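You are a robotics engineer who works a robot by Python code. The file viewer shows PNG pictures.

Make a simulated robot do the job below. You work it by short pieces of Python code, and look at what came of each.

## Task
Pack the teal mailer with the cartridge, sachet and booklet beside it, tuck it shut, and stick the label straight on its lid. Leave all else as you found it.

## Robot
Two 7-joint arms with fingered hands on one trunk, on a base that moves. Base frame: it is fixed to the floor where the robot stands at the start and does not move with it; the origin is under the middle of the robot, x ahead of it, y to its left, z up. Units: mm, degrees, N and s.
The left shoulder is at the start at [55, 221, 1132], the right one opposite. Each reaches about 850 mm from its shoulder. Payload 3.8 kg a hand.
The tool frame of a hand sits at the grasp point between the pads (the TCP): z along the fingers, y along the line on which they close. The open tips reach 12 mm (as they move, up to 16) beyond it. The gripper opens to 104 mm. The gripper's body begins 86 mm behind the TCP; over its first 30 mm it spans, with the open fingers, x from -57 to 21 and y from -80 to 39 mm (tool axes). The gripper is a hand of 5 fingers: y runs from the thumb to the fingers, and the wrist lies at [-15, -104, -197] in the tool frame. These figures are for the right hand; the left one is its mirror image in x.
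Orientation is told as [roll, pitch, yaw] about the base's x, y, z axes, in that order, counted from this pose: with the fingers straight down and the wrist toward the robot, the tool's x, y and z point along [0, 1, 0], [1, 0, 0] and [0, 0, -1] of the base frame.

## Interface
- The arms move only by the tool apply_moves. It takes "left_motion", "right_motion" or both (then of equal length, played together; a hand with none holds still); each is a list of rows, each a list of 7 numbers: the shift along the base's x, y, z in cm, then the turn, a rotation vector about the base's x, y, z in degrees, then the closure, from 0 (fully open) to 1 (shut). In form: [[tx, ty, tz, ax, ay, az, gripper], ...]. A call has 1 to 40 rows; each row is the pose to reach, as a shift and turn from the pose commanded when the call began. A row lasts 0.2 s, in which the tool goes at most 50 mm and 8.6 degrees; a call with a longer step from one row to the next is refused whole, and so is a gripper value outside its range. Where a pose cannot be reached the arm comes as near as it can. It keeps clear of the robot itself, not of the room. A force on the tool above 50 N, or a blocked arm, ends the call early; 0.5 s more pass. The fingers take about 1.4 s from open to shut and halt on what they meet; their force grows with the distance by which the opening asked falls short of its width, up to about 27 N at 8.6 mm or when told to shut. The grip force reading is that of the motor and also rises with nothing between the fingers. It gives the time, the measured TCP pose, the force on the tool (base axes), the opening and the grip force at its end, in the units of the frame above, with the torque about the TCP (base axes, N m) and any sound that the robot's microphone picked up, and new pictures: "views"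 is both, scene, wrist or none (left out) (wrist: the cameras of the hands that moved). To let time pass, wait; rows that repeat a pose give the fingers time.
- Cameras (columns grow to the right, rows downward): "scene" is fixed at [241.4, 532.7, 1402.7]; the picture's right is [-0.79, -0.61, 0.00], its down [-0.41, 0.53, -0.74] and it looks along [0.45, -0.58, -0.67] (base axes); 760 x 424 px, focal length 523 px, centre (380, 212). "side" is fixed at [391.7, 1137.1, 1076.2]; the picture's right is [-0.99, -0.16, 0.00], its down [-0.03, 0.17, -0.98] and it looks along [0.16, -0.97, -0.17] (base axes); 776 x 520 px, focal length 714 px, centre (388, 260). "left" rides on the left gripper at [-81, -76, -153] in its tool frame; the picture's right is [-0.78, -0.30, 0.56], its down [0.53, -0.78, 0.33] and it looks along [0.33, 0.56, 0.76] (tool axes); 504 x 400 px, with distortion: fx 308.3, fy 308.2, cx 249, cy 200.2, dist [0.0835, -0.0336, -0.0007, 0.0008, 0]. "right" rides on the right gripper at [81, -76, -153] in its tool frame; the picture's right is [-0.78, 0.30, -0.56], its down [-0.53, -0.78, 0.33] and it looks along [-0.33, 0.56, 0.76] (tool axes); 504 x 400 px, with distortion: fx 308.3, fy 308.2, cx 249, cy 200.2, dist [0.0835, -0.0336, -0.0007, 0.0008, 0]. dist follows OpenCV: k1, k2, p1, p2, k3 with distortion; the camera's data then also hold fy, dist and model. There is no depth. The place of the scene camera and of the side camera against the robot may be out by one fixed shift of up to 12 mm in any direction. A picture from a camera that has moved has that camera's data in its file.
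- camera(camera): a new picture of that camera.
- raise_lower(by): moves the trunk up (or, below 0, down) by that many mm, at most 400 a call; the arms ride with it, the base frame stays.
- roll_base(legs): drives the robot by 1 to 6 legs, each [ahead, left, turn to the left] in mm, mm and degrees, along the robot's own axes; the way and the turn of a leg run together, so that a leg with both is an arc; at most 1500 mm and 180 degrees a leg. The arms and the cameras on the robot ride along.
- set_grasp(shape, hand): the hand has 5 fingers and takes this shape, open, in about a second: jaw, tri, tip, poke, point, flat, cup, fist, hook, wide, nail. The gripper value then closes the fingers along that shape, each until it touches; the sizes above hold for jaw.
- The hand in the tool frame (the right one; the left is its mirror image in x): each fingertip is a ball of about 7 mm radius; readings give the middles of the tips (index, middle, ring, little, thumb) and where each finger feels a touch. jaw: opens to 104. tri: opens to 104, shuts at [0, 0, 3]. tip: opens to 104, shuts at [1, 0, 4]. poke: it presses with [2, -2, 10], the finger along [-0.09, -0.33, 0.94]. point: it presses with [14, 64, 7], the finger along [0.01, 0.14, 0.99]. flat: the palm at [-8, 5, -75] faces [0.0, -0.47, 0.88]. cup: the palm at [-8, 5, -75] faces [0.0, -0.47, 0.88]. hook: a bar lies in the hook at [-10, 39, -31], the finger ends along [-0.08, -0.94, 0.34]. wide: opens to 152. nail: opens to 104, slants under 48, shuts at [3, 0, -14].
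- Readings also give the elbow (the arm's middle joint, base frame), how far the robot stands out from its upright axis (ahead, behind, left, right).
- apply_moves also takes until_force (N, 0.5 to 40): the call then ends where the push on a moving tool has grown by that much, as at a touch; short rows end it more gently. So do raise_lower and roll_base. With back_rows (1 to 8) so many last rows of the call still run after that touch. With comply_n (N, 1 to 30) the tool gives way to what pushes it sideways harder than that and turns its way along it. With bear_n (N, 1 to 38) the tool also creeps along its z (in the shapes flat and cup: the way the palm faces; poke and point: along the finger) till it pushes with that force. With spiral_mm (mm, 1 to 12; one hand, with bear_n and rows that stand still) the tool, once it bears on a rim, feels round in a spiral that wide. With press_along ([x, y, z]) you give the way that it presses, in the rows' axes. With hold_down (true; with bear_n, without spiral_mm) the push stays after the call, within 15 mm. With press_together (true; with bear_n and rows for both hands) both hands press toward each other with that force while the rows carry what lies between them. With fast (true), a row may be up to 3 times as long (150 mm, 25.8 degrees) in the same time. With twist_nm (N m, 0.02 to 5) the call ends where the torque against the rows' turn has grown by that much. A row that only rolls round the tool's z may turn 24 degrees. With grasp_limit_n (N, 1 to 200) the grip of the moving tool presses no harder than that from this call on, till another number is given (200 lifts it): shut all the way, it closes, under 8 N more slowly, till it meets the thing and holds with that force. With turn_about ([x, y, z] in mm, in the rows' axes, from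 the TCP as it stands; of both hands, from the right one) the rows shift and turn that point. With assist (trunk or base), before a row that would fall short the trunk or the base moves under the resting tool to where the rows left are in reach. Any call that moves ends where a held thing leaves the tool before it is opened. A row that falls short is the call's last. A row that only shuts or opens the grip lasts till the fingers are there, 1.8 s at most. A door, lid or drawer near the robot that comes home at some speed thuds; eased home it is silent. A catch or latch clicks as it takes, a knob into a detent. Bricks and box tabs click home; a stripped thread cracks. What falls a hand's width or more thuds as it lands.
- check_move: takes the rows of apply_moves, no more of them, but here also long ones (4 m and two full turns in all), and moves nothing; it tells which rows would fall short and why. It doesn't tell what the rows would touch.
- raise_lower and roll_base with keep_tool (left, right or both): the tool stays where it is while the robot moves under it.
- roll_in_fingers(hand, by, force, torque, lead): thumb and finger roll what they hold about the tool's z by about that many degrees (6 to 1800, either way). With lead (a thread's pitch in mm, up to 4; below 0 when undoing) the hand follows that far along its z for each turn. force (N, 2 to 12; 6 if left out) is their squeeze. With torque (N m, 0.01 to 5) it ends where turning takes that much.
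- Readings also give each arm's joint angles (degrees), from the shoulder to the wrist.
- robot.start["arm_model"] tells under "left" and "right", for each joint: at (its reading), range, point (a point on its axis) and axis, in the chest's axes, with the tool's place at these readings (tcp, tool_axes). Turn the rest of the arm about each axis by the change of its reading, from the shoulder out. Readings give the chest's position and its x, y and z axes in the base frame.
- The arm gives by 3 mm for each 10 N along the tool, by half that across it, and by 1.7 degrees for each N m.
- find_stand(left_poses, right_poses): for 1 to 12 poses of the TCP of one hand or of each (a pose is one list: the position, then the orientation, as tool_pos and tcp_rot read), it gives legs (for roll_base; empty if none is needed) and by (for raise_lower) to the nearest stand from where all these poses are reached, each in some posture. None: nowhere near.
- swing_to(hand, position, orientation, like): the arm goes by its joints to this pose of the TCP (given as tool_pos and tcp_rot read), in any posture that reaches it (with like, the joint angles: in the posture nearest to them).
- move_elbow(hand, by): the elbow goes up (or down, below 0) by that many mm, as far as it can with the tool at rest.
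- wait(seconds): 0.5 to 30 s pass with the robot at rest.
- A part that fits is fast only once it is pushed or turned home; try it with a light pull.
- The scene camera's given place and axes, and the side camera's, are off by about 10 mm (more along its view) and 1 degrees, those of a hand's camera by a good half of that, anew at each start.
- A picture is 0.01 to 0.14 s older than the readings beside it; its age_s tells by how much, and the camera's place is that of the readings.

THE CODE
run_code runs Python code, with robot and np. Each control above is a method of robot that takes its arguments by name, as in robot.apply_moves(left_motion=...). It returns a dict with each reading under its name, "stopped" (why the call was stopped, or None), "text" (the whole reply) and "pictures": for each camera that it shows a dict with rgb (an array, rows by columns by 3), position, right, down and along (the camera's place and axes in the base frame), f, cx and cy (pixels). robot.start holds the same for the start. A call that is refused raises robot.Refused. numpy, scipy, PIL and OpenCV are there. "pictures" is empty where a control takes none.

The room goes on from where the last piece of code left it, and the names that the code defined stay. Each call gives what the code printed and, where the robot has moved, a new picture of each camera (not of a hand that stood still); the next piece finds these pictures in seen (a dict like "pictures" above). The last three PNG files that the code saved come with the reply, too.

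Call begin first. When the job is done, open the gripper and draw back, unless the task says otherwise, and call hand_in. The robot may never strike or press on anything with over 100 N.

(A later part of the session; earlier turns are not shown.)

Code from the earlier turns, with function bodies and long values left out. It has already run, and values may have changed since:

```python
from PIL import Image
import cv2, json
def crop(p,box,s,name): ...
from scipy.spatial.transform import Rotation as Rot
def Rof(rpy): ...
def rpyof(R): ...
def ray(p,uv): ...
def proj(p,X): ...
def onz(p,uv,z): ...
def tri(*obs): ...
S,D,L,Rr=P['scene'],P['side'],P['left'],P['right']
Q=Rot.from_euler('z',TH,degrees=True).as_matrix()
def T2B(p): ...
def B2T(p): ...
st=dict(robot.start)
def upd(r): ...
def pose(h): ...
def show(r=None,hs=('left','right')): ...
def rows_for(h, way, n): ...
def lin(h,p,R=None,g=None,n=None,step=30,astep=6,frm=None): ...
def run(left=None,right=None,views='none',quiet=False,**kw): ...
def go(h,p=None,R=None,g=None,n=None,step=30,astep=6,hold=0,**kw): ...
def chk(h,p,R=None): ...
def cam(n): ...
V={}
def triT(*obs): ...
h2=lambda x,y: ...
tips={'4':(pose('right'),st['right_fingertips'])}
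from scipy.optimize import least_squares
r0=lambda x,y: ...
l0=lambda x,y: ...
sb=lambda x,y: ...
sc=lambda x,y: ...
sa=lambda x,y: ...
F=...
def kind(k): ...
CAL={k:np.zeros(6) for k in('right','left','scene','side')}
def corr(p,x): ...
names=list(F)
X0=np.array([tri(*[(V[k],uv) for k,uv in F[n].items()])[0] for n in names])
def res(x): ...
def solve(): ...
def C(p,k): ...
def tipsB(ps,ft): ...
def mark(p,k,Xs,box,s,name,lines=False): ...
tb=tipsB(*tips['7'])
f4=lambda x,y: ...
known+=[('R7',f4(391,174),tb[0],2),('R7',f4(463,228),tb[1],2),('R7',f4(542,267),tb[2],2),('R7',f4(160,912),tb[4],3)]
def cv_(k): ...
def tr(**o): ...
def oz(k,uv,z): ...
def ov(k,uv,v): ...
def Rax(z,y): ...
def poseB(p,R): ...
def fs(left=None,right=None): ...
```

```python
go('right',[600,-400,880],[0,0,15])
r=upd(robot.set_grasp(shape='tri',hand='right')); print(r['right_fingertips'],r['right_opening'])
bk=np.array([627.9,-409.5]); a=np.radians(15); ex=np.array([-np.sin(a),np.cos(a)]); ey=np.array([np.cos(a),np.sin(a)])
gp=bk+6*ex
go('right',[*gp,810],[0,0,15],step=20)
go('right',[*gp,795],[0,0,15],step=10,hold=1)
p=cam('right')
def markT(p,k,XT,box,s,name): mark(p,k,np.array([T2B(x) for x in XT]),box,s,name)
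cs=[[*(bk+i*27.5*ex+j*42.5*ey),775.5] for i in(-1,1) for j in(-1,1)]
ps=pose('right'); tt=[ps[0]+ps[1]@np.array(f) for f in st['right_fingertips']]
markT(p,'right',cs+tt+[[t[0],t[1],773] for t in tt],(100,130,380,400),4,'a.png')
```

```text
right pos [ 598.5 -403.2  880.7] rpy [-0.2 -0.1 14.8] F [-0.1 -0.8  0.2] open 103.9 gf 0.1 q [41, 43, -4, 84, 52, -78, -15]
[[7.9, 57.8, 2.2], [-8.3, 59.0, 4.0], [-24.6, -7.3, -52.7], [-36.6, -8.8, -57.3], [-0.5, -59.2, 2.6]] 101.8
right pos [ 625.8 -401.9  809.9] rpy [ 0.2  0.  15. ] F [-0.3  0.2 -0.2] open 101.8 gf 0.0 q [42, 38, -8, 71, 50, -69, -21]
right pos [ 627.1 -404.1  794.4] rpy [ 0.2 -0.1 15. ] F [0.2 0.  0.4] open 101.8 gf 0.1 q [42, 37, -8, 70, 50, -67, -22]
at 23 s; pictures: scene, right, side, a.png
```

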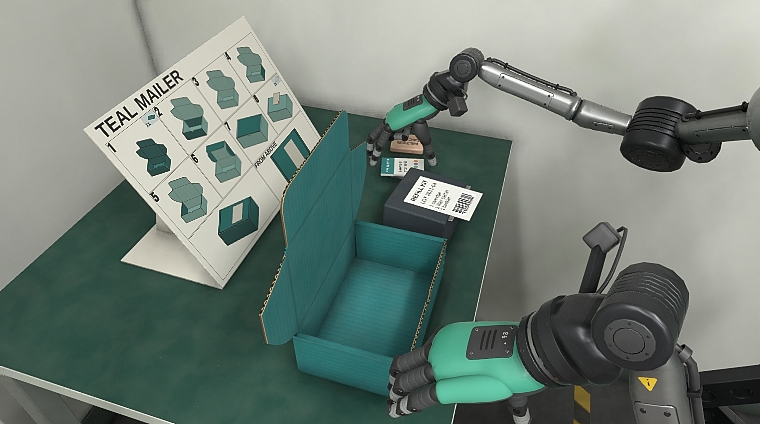

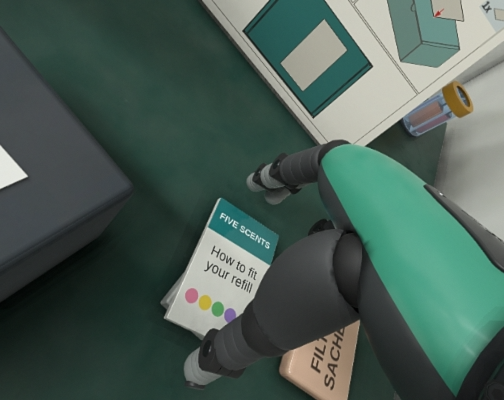

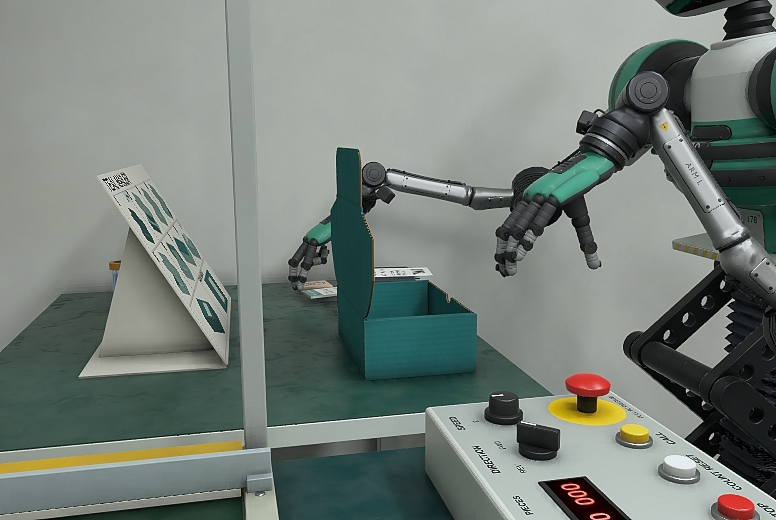

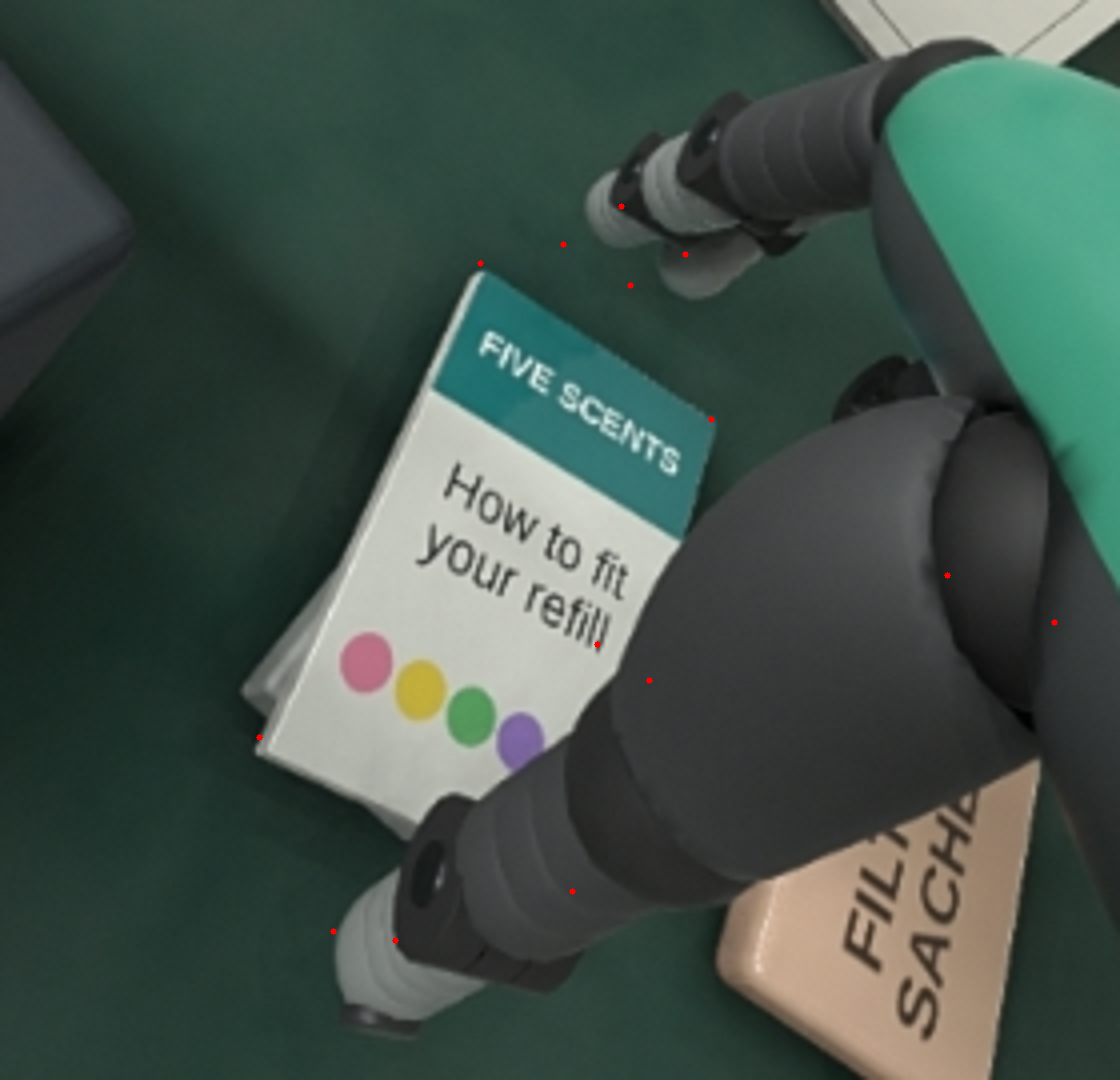

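```python
gp2=gp+np.array([-1,-.5])
r=go('right',[*gp2,775.5],[0,0,15],step=5,until_force=3)
r=run(right=lin('right',None,None,0.45,n=1)*3,grasp_limit_n=6); print(r['text'])
p0=pose('right')[0]
r=go('right',p0+[0,0,25],step=6)
```

```text
right pos [ 625.6 -405.   775.3] rpy [ 0.1 -0.1 15. ] F [-0.6 -0.2 -0.3] open 101.8 gf 0.1 q [41, 36, -8, 68, 50, -65, -24]
right pos [ 625.6 -404.9  775.4] rpy [ 0.2 -0.1 15. ] F [-0.1  0.1  0.1] open 79.7 gf 5.6 q [41, 36, -8, 68, 50, -65, -24]
right_touch [[8.8, 41.0, 2.4], [-8.8, 41.0, 3.4], None, None, [0.1, -44.0, 0.7]]
time: 25.4
left_tool_pos: [338.9, 265.4, 914.4]
left_tcp_rot: [0.0, 0.0, 20.4]
left_wrist_force: [0.0, -0.6, -0.1]
left_mean force: [0.04, 0.13, 0.07]
left_torque: [-0.02, -0.01, 0.0]
left_opening: 103.7
left_grip_force: 0.0
left_shape: jaw
left_fingertips: [[-5.5, 58.0, 2.3], [11.7, 58.9, 3.3], [27.6, 59.9, -0.3], [43.0, 57.2, -18.3], [-0.4, -59.6, 1.9]]
left_joint angles: [20.6, 10.7, -19.9, 141.5, 0.7, -114.0, 22.7]
left_elbow: [40.1, 295.8, 851.0]
right_tool_pos: [727.8, -160.2, 775.4]
right_tcp_rot: [0.2, -0.1, 35.5]
right_wrist_force: [-0.1, 0.1, 0.1]
right_mean force: [-0.23, -0.05, 0.06]
right_torque: [-0.01, -0.02, -0.01]
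right_opening: 79.7
right_grip_force: 5.6
right_shape: tri
right_fingertips: [[8.4, 45.6, 3.5], [-8.6, 47.5, 3.4], [-24.2, -6.6, -62.9], [-36.1, -8.8, -67.9], [-0.3, -49.9, 3.0]]
right_touch: [[8.8, 41.0, 2.4], [-8.8, 41.0, 3.4], -, -, [0.1, -44.0, 0.7]]
right_joint angles: [40.7, 36.3, -8.2, 68.2, 49.7, -64.7, -23.6]
right_elbow: [331.3, -291.0, 946.9]
right joints allow a turn about the tool's z of: [120.0, -40.0]
trunk travel left (down, up): [-211.0, 245.0]
robot x, y, heading: [0.6, -2.7, 20.7]
stands out: [701.0, 356.0, 334.0, 493.0]
chest position: [14.4, 5.7, 1138.7]
chest axes: [[0.9254, 0.3446, -0.1576], [-0.349, 0.9371, 0.0001], [0.1477, 0.0549, 0.9875]]
right pos [ 625.5 -405.3  800.1] rpy [-0.1 -0.2 14.7] F [-0.  -0.4 -0.4] open 80.5 gf 5.7 q [42, 37, -8, 71, 50, -68, -22]
right_touch [[7.8, 40.6, 1.5], [-9.7, 41.3, 3.3], None, None, [-0.5, -44.0, 0.8]]
at 27 s; pictures: scene, right, side
```

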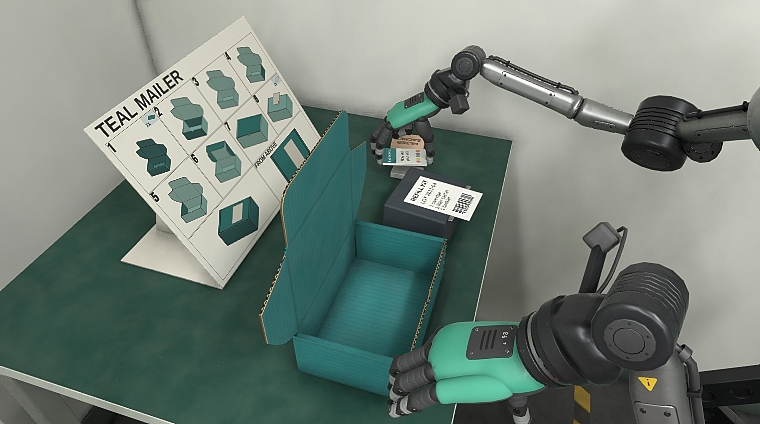

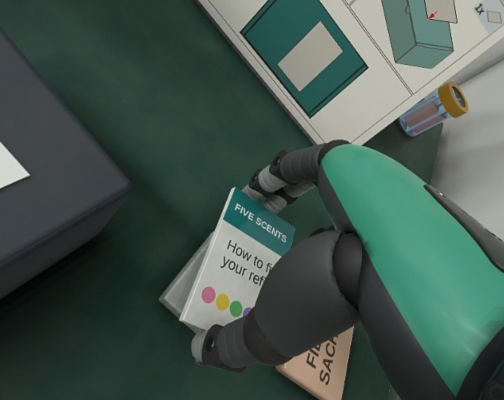

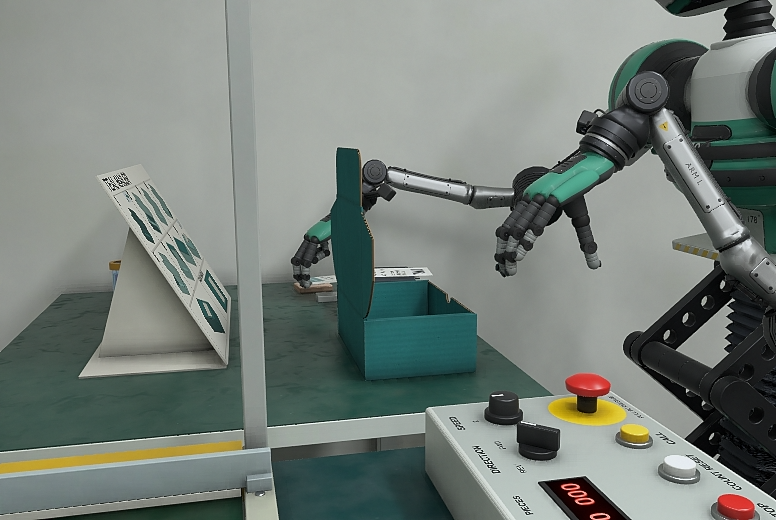

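```python
go('right',[590,-400,880],[0,0,15],step=20)
go('right',[530,-390,890],[0,0,15],step=20)
p=cam('right'); crop(p,(100,60,350,300),4,'a.png')
go('right',[520,-300,900],[0,0,60],step=20,astep=5)
print(st['stands out'])
chk('right',[550,-8,900],[0,0,85])
```

```text
right pos [ 588.5 -399.1  882.5] rpy [-0.3  0.1 15.3] F [-0.1 -0.1 -1.4] open 80.5 gf 5.5 q [38, 44, -4, 87, 53, -79, -14]
right_touch [[7.7, 41.1, 1.4], [-8.6, 40.7, 2.3], None, None, [0.2, -44.7, 1.4]]
STOPPED: stopped in row 3 (right hand): the held thing left the tool; the commanded pose is now the measured one
right pos [ 546.8 -390.8  887.1] rpy [ 0.1 -0.1 15.3] F [ 1.1 -0.2 -0.4] open 62.0 gf 2.5 q [28, 47, 3, 99, 55, -80, -10]
heard thud
right pos [ 519.1 -299.9  898.9] rpy [ 0.  -0.3 60. ] F [-0.1  1.1 -0.3] open 57.8 gf 0.1 q [37, 44, -6, 96, 76, -92, -44]
[584.0, 356.0, 334.0, 494.0]
every row is in reach
right fingertips at the last pose, as now bent (base frame): [[499.0, 217.0, 896.0], [517.0, 222.0, 897.0], [543.0, 185.0, 956.0], [554.0, 187.0, 962.0], [527.0, 149.0, 898.0]]
at 32 s; pictures: scene, right, side, a.png
```

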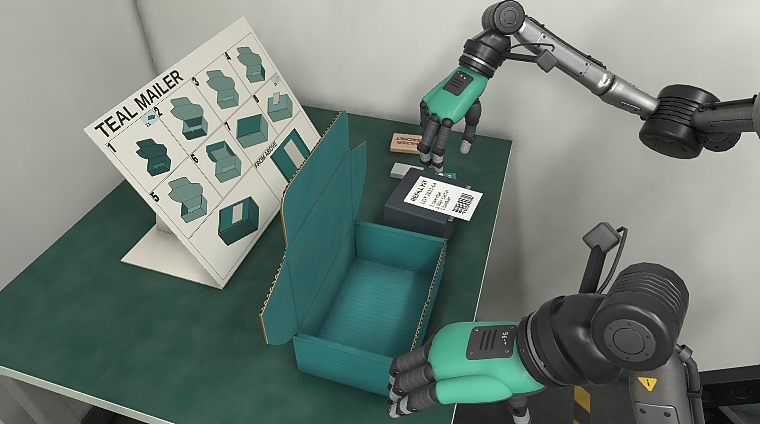

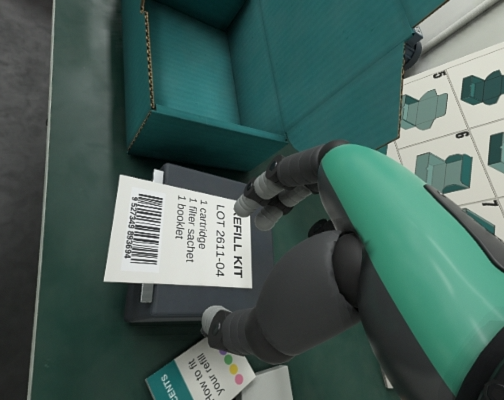

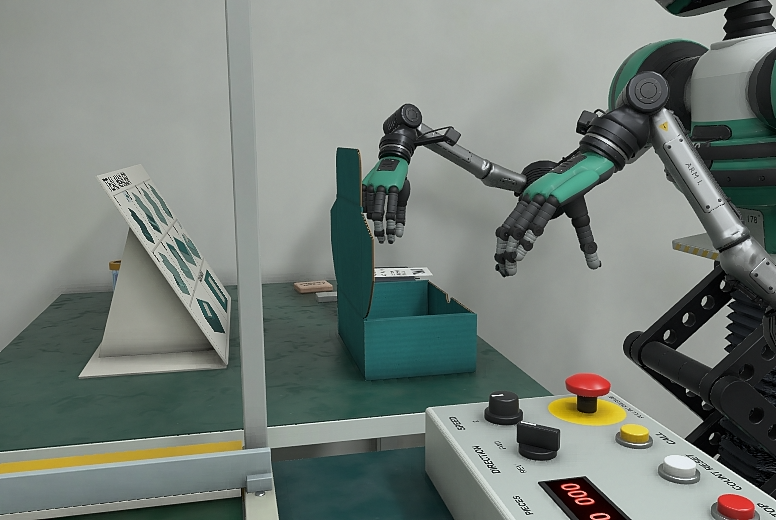

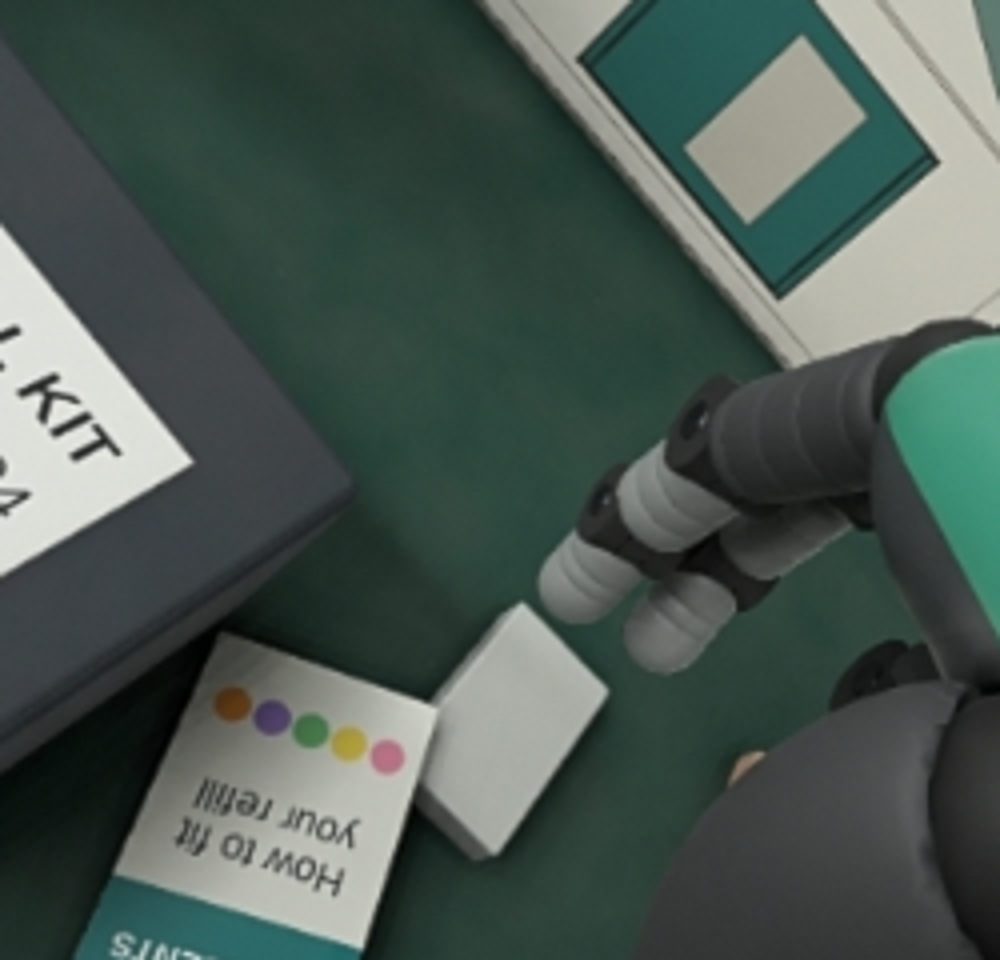

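```python
class Stop(Exception): pass
_run=run
def run(left=None,right=None,ok=False,**kw):
    r=_run(left=left,right=right,**kw)
    if r.get('stopped') and not ok and 'until_force' not in kw: raise Stop(r['stopped'])
    return r
go('right',[500,-420,880],[0,0,10],g=0); V['R8']=cam('right')
go('right',[500,-470,830],[0,0,10],g=0); V['R9']=cam('right')
crop(V['R8'],(60,100,300,340),4,'a.png');crop(V['R9'],(20,60,260,300),4,'b.png')
```

```text
right pos [ 499.8 -421.1  880.2] rpy [-0.2  0.1  9.8] F [ 0.2 -1.   0.3] open 103.0 gf 0.0 q [14, 48, 15, 107, 55, -80, -6]
right pos [ 499.9 -468.   830.5] rpy [-0.1  0.3 10.1] F [ 0.2  0.6 -0.1] open 103.0 gf 0.2 q [11, 47, 17, 97, 57, -74, -17]
at 35 s; pictures: scene, right, side, a.png, b.png
```

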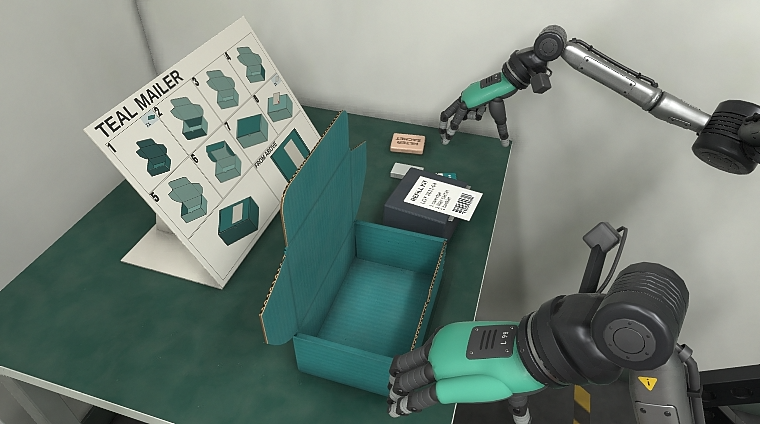

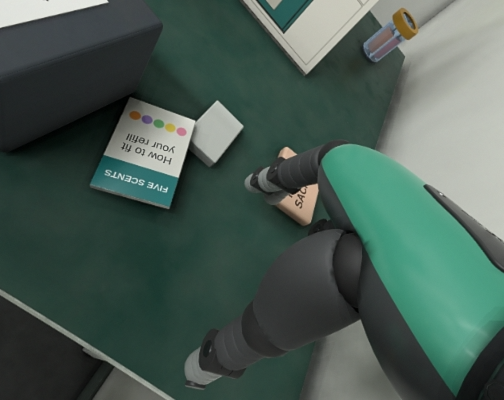

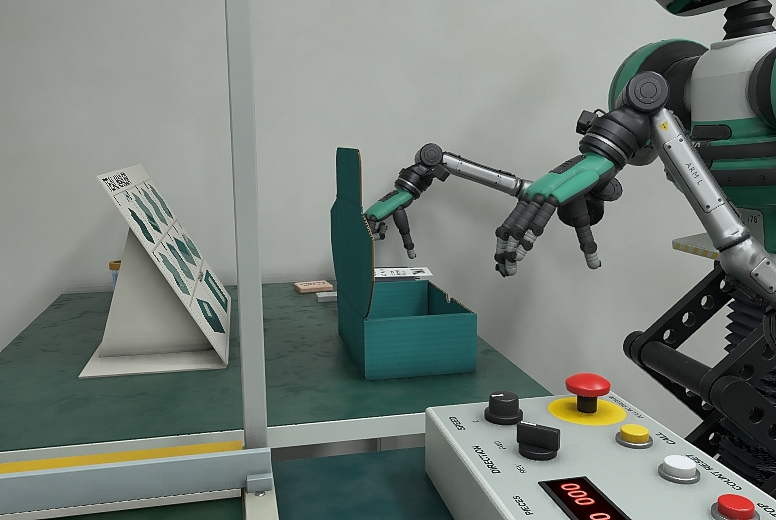

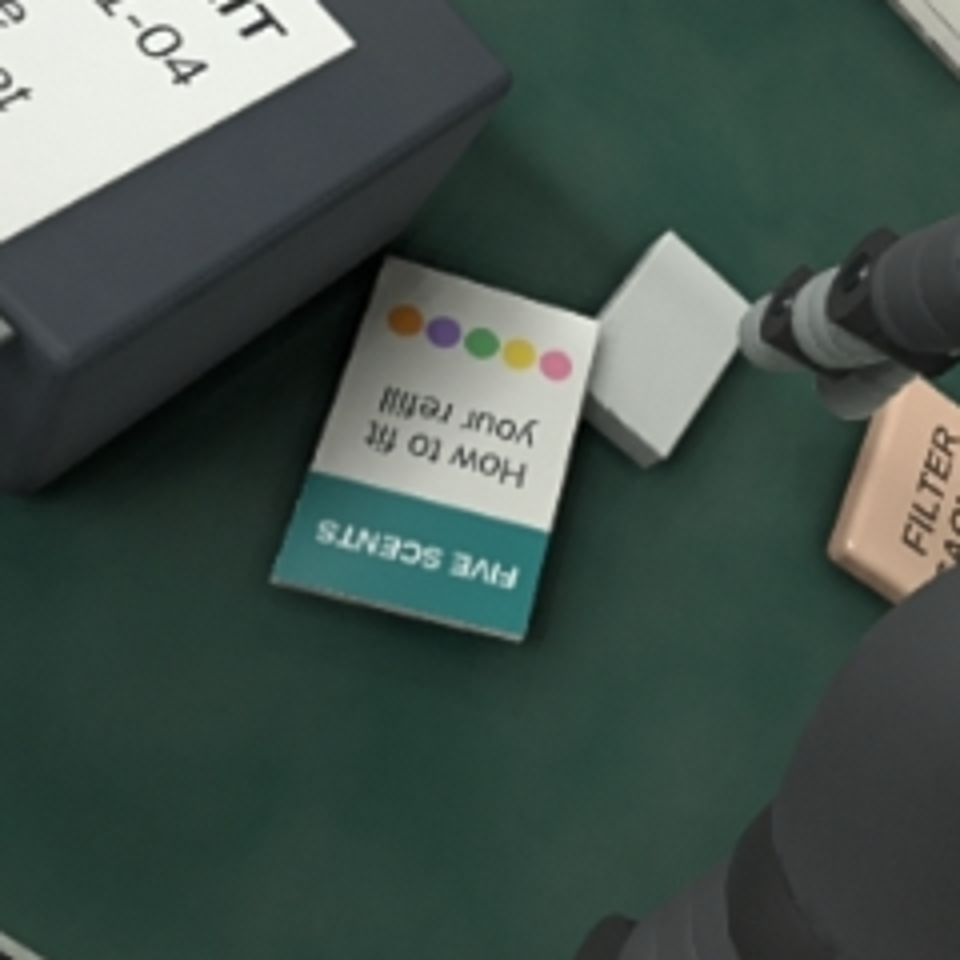

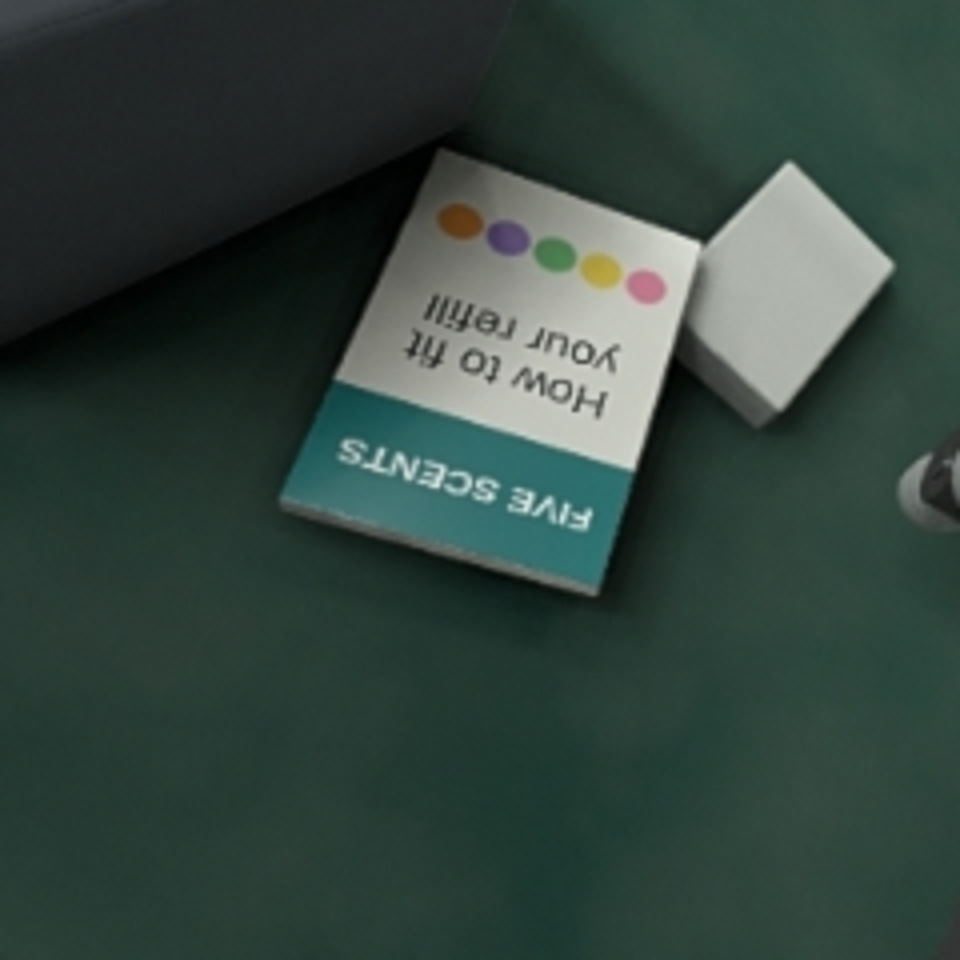

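```python
print(st['stands out'],B2T(st['right_elbow']))
def cp(box,s): return lambda x,y:(box[0]+(x+.5)/s-.5,box[1]+(y+.5)/s-.5)
a8=cp((60,100),4);a9=cp((20,60),4)
obs={'R8':[a8(388,255),a8(599,321),a8(523,636),a8(272,577)],'R9':[a9(439,149),a9(702,241),a9(600,588),a9(280,497)]}
for i in range(4): print(tr(R8=obs['R8'][i],R9=obs['R9'][i]))
def fit_rigid(model,obs,x0):
    def f(x):
        X=(Rot.from_euler('xyz',x[3:],degrees=True).as_matrix()@model.T).T+x[:3]
        XB=(Q@X.T).T
        return np.concatenate([(proj(cv_(k),XB)-np.array(o)).ravel() for k,o in obs.items()])
    so=least_squares(f,x0); x=so.x
    print('pose',x,'rms',np.sqrt(np.mean(so.fun**2)).round(2))
    X=(Rot.from_euler('xyz',x[3:],degrees=True).as_matrix()@model.T).T+x[:3]; print(X); return x
mb=np.array([[42.5,27.5,0],[42.5,-27.5,0],[-42.5,-27.5,0],[-42.5,27.5,0]])
xb=fit_rigid(mb,obs,[560,-385,770,0,0,20])
print('riser top',tr(R8=a8(670,231),R9=a9(790,161)),tr(R8=a8(667,454),R9=a9(780,412)),oz('R9',a9(895,266),772),'bot',oz('R9',a9(757,428),760.5))
print('disp',oz('R9',a9(465,125),760.5),oz('R9',a9(0,345),760.5),oz('R8',a8(35,490),760.5),oz('R8',a8(512,80),833),oz('R8',a8(70,365),833))
```

```text
[579.0, 356.0, 334.0, 546.0] [  89.2 -438.   942.5]
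(array([ 583.5, -339.2,  763.9]), [0.7, 0.7])
(array([ 602.7, -388.5,  778.1]), [0.3, 0.3])
(array([ 524.7, -420.6,  775.1]), [0.3, 0.3])
(array([ 503.8, -370.5,  765.1]), [0.3, 0.3])
pose [ 553.3 -379.6  771.   -14.3   -0.4   21.6] rms 0.43
[[ 583.  -339.1  764.5]
 [ 602.6 -388.7  778.1]
 [ 523.6 -420.   777.5]
 [ 504.  -370.5  763.9]]
riser top (array([ 648.1, -388.8,  771.1]), [0.5, 0.5]) (array([ 593.5, -426.2,  766. ]), [1.0, 1.0]) [ 647.  -423.8  772. ] bot [ 588.8 -424.5  760.5]
disp [ 594.7 -337.1  760.5] [ 496.1 -325.2  760.5] [ 490.8 -325.2  760.5] [ 593.7 -336.2  833. ] [ 488.1 -323.2  833. ]
at 35 s; pictures: none, as the robot has not moved
```

```python
print('edge',[oz('R9',uv,760.5) for uv in [(0,290),(170,399)]],[oz('R2',h2(*uv),760.5) for uv in [(0,664),(385,799)]],[oz('R4',h2(*uv),760.5) for uv in [(0,651),(415,799)]],[oz('L1',uv,760.5) for uv in [(296,310),(503,202)]])
AM=robot.start['arm_model']
def chestT():
    return B2T(st['chest position']), Q.T@np.array(st['chest axes']).T
def fk(h,q,ch=None):
    m=AM[h]; cp_,cR=ch or chestT()
    R=np.eye(3);t=np.zeros(3);pts=[];axs=[]
    for i in range(7):
        a=np.array(m['axis'][i]);a/=np.linalg.norm(a);p=np.array(m['point'][i])
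        pts.append(cp_+cR@(R@p+t));axs.append(cR@R@a)
        Ri=Rot.from_rotvec(a*np.radians(q[i]-m['at'][i])).as_matrix()
        t=R@(p-Ri@p)+t;R=R@Ri
    return cp_+cR@(R@np.array(m['tcp'])+t), cR@R@np.array(m['tool_axes']).T, np.array(pts),np.array(axs)
p,R,pts,_=fk('right',st['right_joint angles']); print(p,pose('right')[0],rpyof(R),pts)
def ik(h,p,R,q0,ch=None,w=0.02,marg=2):
    rg=np.array(AM[h]['range']);lo,hi=rg[:,0]+marg,rg[:,1]-marg
    q0=np.clip(np.array(q0,float),lo+.01,hi-.01)
    def f(q):
        pp,RR,_,_=fk(h,q,ch)
        return np.r_[pp-p,4*Rot.from_matrix(RR@R.T).as_rotvec(degrees=True),w*(q-q0)]
    so=least_squares(f,q0,bounds=(lo,hi),max_nfev=60)
    return so.x,np.linalg.norm(so.fun[:6])
def iks(h,p,R,ch=None,n=12,seed=0,show_=True):
    rg=np.array(AM[h]['range']);rs=np.random.RandomState(seed);out=[]
    for i in range(n):
        q0=np.array([30,25,0,90,0,0,0.])+rs.uniform(-1,1,7)*[30,20,40,30,140,80,140]
        q,e=ik(h,np.array(p,float),R,q0,ch)
        if e<2: out.append(q)
    if show_:
        for q in out:
            pts=fk(h,q,ch)[2]; print('  q',q.round().astype(int).tolist(),'elbow',pts[3].round(),'wrist',pts[5].round())
        if not out: print('  none')
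    return out
for nm,R in [('down pitch-60',Rof([0,-60,0])),('down pitch-75 yaw -20',Rof([0,-75,-20])),('palm up',Rax([1,0,0],[0,0,-1])),('palm up yaw-20',Rax([1,-.36,0],[0,0,-1]))]:
    print(nm,rpyof(R)); iks('right',[400,-430,763],R,n=6)
```

```text
edge [array([ 426.8, -382.4,  760.5]), array([ 428.6, -502.6,  760.5])] [array([ 425.2, -239.8,  760.5]), array([ 428.9, -413.9,  760.5])] [array([ 426.5, -362.9,  760.5]), array([ 429.1, -476.6,  760.5])] [array([413.6, 181.7, 760.5]), array([418. , -26.5, 760.5])]
[ 501.2 -468.7  831.4] [ 499.9 -468.   830.5] [-0.2  0.2  9.9] [[  55.2 -152.  1132.6]
 [  55.1 -221.  1132.6]
 [  57.2 -285.1 1072.9]
 [  89.8 -440.5  940.9]
 [ 192.2 -474.9  956. ]
 [ 401.4 -500.8 1029. ]
 [ 433.8 -495.3  984.9]]
down pitch-60 [  0. -60.   0.]
  q [-33, 24, 21, 101, 6, 33, 26] elbow [-101. -351.  921.] wrist [ 177. -445.  771.]
  q [-27, 11, 30, 101, -25, 36, 49] elbow [ -90. -292.  888.] wrist [ 177. -445.  771.]
  q [-29, 14, 28, 101, -18, 34, 44] elbow [ -95. -306.  895.] wrist [ 177. -445.  771.]
  q [-40, 43, 10, 101, 45, 41, 0] elbow [ -83. -425.  973.] wrist [ 177. -445.  771.]
  q [-2, -16, 59, 101, 104, -62, -103] elbow [  17. -167.  847.] wrist [ 177. -445.  771.]
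down pitch-75 yaw -20 [ -0. -75. -20.]
  q [-21, 1, 24, 94, 6, 45, 7] elbow [ -69. -237.  867.] wrist [ 190. -370.  713.]
  q [-14, -12, 37, 94, -21, 47, 26] elbow [ -36. -178.  857.] wrist [ 190. -370.  713.]
  q [-16, 59, -34, 94, -95, -84, 148] elbow [   8. -462.  972.] wrist [ 190. -370.  713.]
  q [-27, 23, 6, 94, 44, 54, -17] elbow [ -79. -338.  899.] wrist [ 190. -370.  713.]
  q [-5, -21, 49, 94, 140, -53, -142] elbow [   6. -137.  856.] wrist [ 190. -370.  713.]
solution.py:74: UserWarning: Gimbal lock detected. Setting third angle to zero since it is not possible to uniquely determine all angles.
palm up [180.  90.   0.]
  q [-64, 66, 25, 121, -28, -18, -86] elbow [ -41. -492. 1075.] wrist [ 203. -415.  867.]
  q [-32, 16, 29, 121, 50, -38, 154] elbow [-108. -313.  906.] wrist [ 203. -415.  868.]
  q [-1, 100, -54, 121, 130, 37, 140] elbow [  77. -513. 1156.] wrist [ 203. -415.  868.]
  q [-10, -14, 47, 121, 46, -63, 125] elbow [ -17. -170.  853.] wrist [ 203. -415.  868.]
  q [13, 99, -67, 121, -50, -35, -42] elbow [  65. -514. 1150.] wrist [ 203. -415.  867.]
  q [-5, 100, -51, 121, -50, -37, -39] elbow [  80. -512. 1157.] wrist [ 203. -415.  867.]
palm up yaw-20 [-160.2   90.     0. ]
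  q [-12, 91, -38, 126, -23, -54, -57] elbow [  72. -513. 1112.] wrist [ 219. -349.  867.]
  q [-19, -14, 31, 126, 19, -44, 161] elbow [ -55. -167.  866.] wrist [ 220. -349.  868.]
  q [-46, 68, 6, 126, 159, 46, 97] elbow [ -17. -492. 1046.] wrist [ 220. -349.  868.]
  q [-13, -21, 36, 126, 21, -47, 150] elbow [ -29. -133.  866.] wrist [ 220. -349.  868.]
  q [-35, 25, 15, 126, -2, -38, -141] elbow [-105. -353.  925.] wrist [ 220. -349.  867.]
  q [-10, 91, -39, 126, -23, -54, -57] elbow [  72. -513. 1112.] wrist [ 219. -349.  867.]
at 35 s; pictures: none, as the robot has not moved
```

```python
import warnings; warnings.filterwarnings('ignore')
go('right',[549.5,-381,860],[0,0,15],step=20)
go('right',[549.5,-380,790],[0,0,15],step=10,ok=True,until_force=3)
r=go('right',[549.5,-380,772.8],[0,0,15],step=4,until_force=3)
assert not r['stopped']
d=np.array([-.966,-.259,0])
r=go('right',np.array([549.5,-380,772.8])+d*60,[0,0,15],step=4,until_force=5)
```

```text
right pos [ 548.8 -382.2  861.4] rpy [ 0.  -0.1 15.1] F [-0.3 -0.6 -0.3] open 103.0 gf 0.0 q [26, 45, 2, 98, 53, -78, -10]
right pos [ 549.5 -380.   788.4] rpy [ 0.1 -0.1 15.1] F [ 0.3 -1.3 -0.1] open 103.0 gf 0.0 q [21, 41, 0, 94, 50, -68, -14]
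right pos [ 548.8 -379.5  773.7] rpy [ 0.1  0.2 15.1] F [0.4 0.1 0. ] open 103.0 gf 0.0 q [20, 41, 0, 92, 50, -67, -14]
right pos [ 492.  -395.4  773.9] rpy [ 0.   0.  14.7] F [ 0.6 -0.  -0.1] open 103.0 gf 0.0 q [5, 43, 10, 103, 53, -66, -14]
at 45 s; pictures: scene, right, side
```

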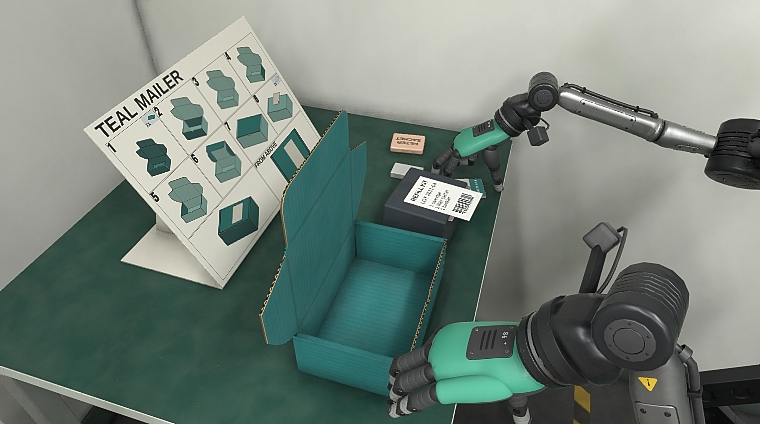

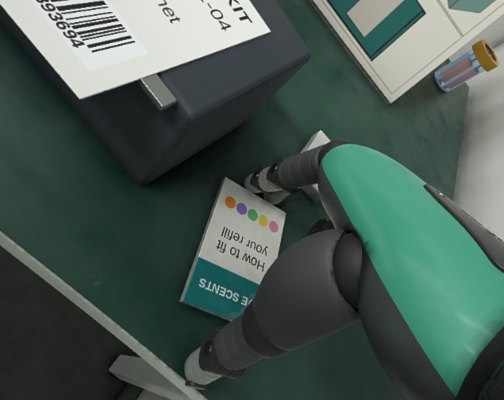

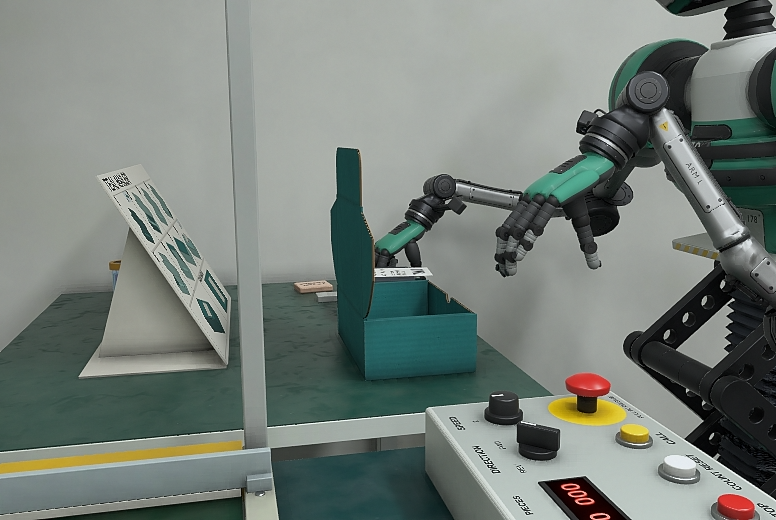

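```python
V['R10']=seen['right']
print([oz('R10',uv,764.5) for uv in [(226,178),(286,212),(181,300)]], 'edge',[oz('R10',uv,760.5) for uv in [(0,232),(180,376)]])
print(st['stands out'],B2T(st['right_elbow']))
r=go('right',np.array([549.5,-380,772.5])+d*115,[0,0,15],step=4,until_force=5)
V['R11']=cam('right'); crop(V['R11'],(120,140,360,400),4,'a.png')
print(st['stands out'],B2T(st['right_elbow']))
```

```text
[array([ 532.7, -357.8,  764.5]), array([ 552.5, -408.3,  764.5]), array([ 452.7, -385.2,  764.5])] edge [array([ 424.3, -303.8,  760.5]), array([ 427. , -409.8,  760.5])]
[571.0, 356.0, 334.0, 492.0] [  67.4 -424.9  920.5]
right pos [ 439.6 -410.2  770. ] rpy [ 0.  -0.3 15. ] F [ 0.7 -0.4  1.9] open 103.0 gf 0.0 q [-9, 42, 21, 110, 57, -65, -17]
right_touch [None, [-11.0, 63.3, 11.0], None, None, None]
[519.0, 356.0, 334.0, 496.0] [  18.4 -427.8  924.9]
at 48 s; pictures: scene, right, side, a.png
```

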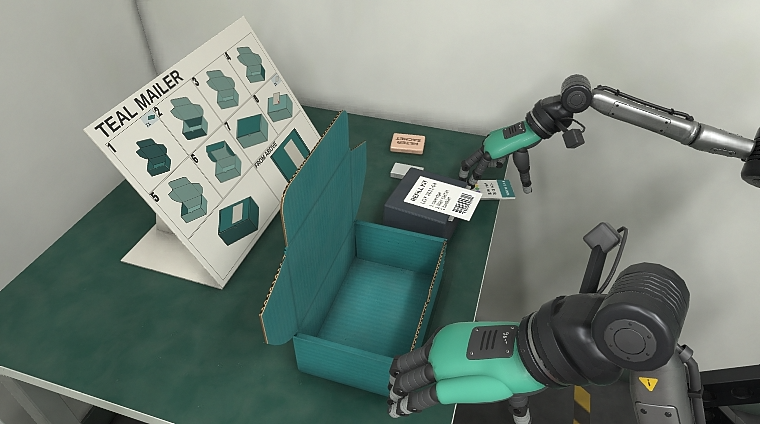

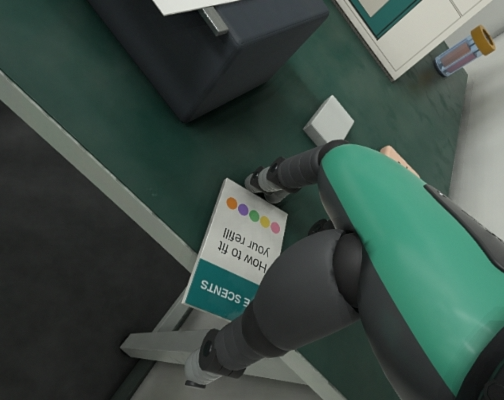

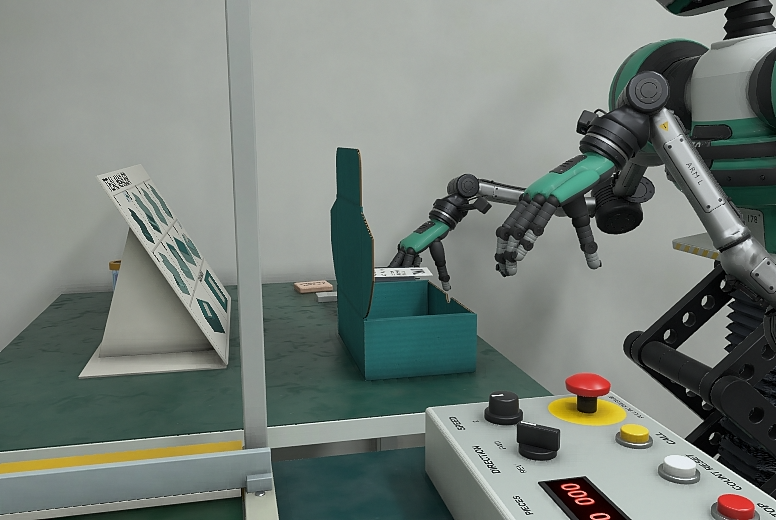

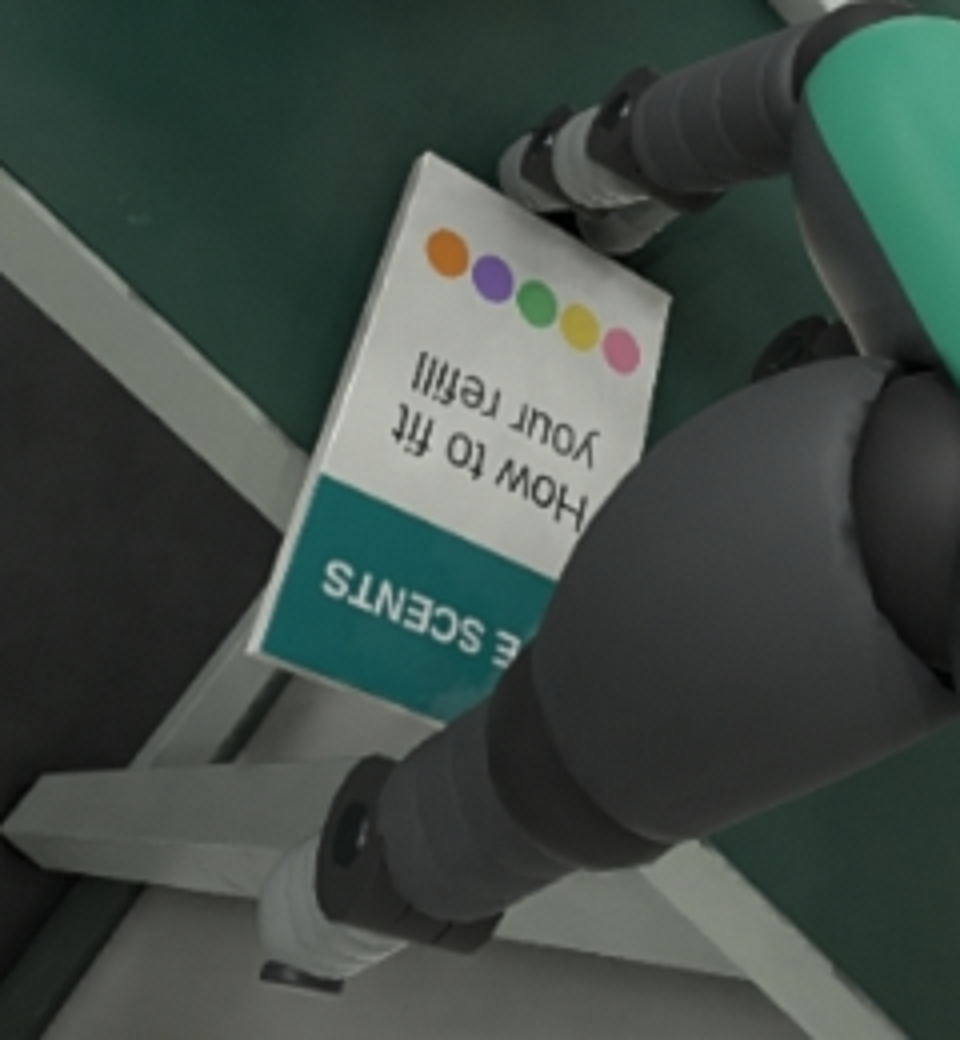

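```python
a11=cp((120,140),4)
cs=[oz('R11',a11(*uv),764) for uv in [(430,152),(672,296),(259,649)]];print(cs,'edge',[oz('R11',a11(*uv),759.5) for uv in [(0,160),(305,452),(705,842),(905,1040)]],'edge low',oz('R11',a11(0,272),735))
go('right',pose('right')[0]+[6,1.5,3],n=1)
go('right',pose('right')[0]+[0,0,60],step=15)
for P_,R_ in [([380,-420,800],[0,-35,5]),([360,-420,770],[0,-70,5])]: chk('right',P_,R_)
```

```text
[array([ 479.5, -370.9,  764. ]), array([ 498.9, -422.5,  764. ]), array([ 399.5, -400.4,  764. ])] edge [array([ 425.5, -329.1,  759.5]), array([ 426.2, -388.8,  759.5]), array([ 427.6, -479.8,  759.5]), array([ 428.3, -530. ,  759.5])] edge low [ 424.  -338.6  735. ]
right pos [ 445.8 -408.5  773.2] rpy [-0.  -0.1 14.9] F [ 0.1  0.3 -0.8] open 102.8 gf 0.0 q [-8, 43, 20, 110, 56, -66, -16]
right pos [ 444.8 -408.8  833.4] rpy [ 0.  -0.2 14.9] F [-0.2 -0.7  0.1] open 102.9 gf 0.1 q [-5, 46, 24, 115, 59, -74, -12]
every row is in reach
right fingertips at the last pose, as now bent (base frame): [[543.0, -231.0, 831.0], [553.0, -247.0, 831.0], [480.0, -299.0, 842.0], [481.0, -311.0, 846.0], [461.0, -281.0, 765.0]]
every row is in reach
right fingertips at the last pose, as now bent (base frame): [[501.0, -249.0, 823.0], [510.0, -265.0, 825.0], [446.0, -313.0, 783.0], [446.0, -326.0, 784.0], [468.0, -275.0, 715.0]]
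at 50 s; pictures: scene, right, side
```

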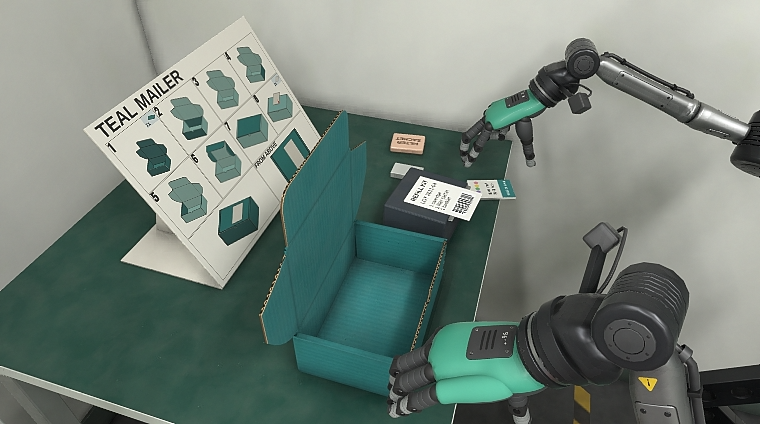

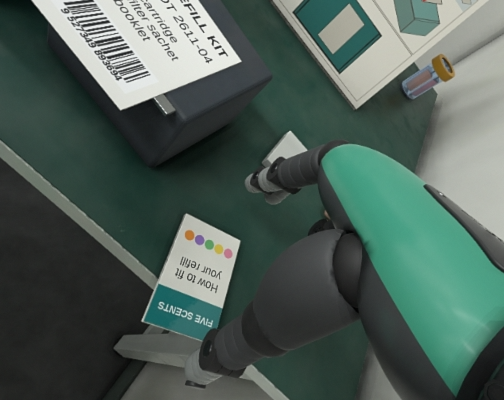

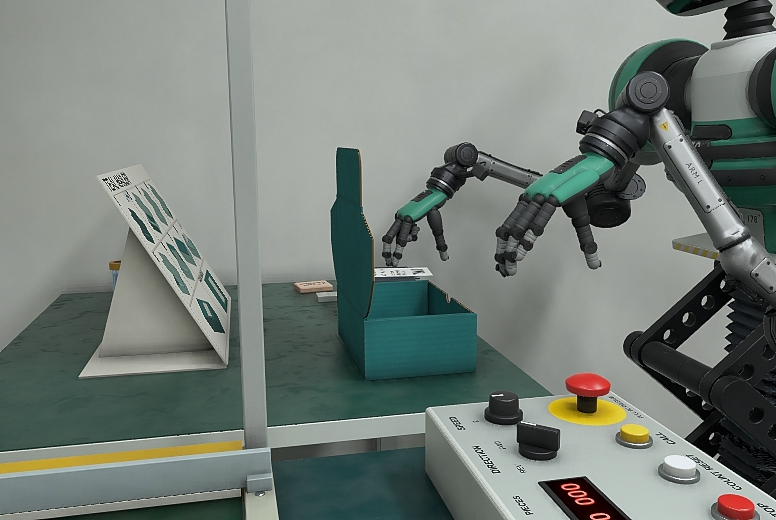

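```python
d=np.array([-np.cos(np.radians(10)),-np.sin(np.radians(10)),0])
mid=np.array([505,-399.5,772.5]); t0=mid+58.4*d
go('right',t0+[0,0,20],[0,0,10],step=15)
go('right',t0,[0,0,10],step=5,until_force=3)
go('right',t0+d*19,[0,0,10],step=3,until_force=5)
V['R12']=cam('right'); crop(V['R12'],(120,140,360,400),4,'a.png')
go('right',pose('right')[0]+[5,1,3],n=1)
go('right',pose('right')[0]+[0,0,60],step=15)
```

```text
right pos [ 448.  -409.4  793.6] rpy [ 0.3  0.1 10.2] F [ 0.   0.6 -1.6] open 102.9 gf 0.1 q [-6, 43, 21, 113, 53, -69, -10]
right pos [ 446.  -409.7  771.2] rpy [-0.2 -0.1 10.1] F [ 0.3 -1.5  0.7] open 102.9 gf 0.1 q [-8, 42, 20, 111, 52, -66, -11]
right pos [ 430.3 -413.1  773.8] rpy [-0.2 -0.2 10.1] F [ 0.3 -0.4  1.1] open 102.9 gf 0.0 q [-12, 40, 23, 114, 52, -66, -12]
right_touch [None, [-8.7, 56.4, 8.9], None, None, None]
right pos [ 435.4 -413.7  776.7] rpy [-0.3  0.   9.7] F [-0.2 -0.2  0. ] open 102.9 gf 0.1 q [-10, 41, 22, 114, 52, -66, -11]
right pos [ 434.6 -411.7  835.5] rpy [-0.4  0.   9.6] F [ 1.2 -0.   0.2] open 102.9 gf 0.1 q [-9, 45, 27, 118, 56, -74, -7]
at 56 s; pictures: scene, right, side, a.png
```

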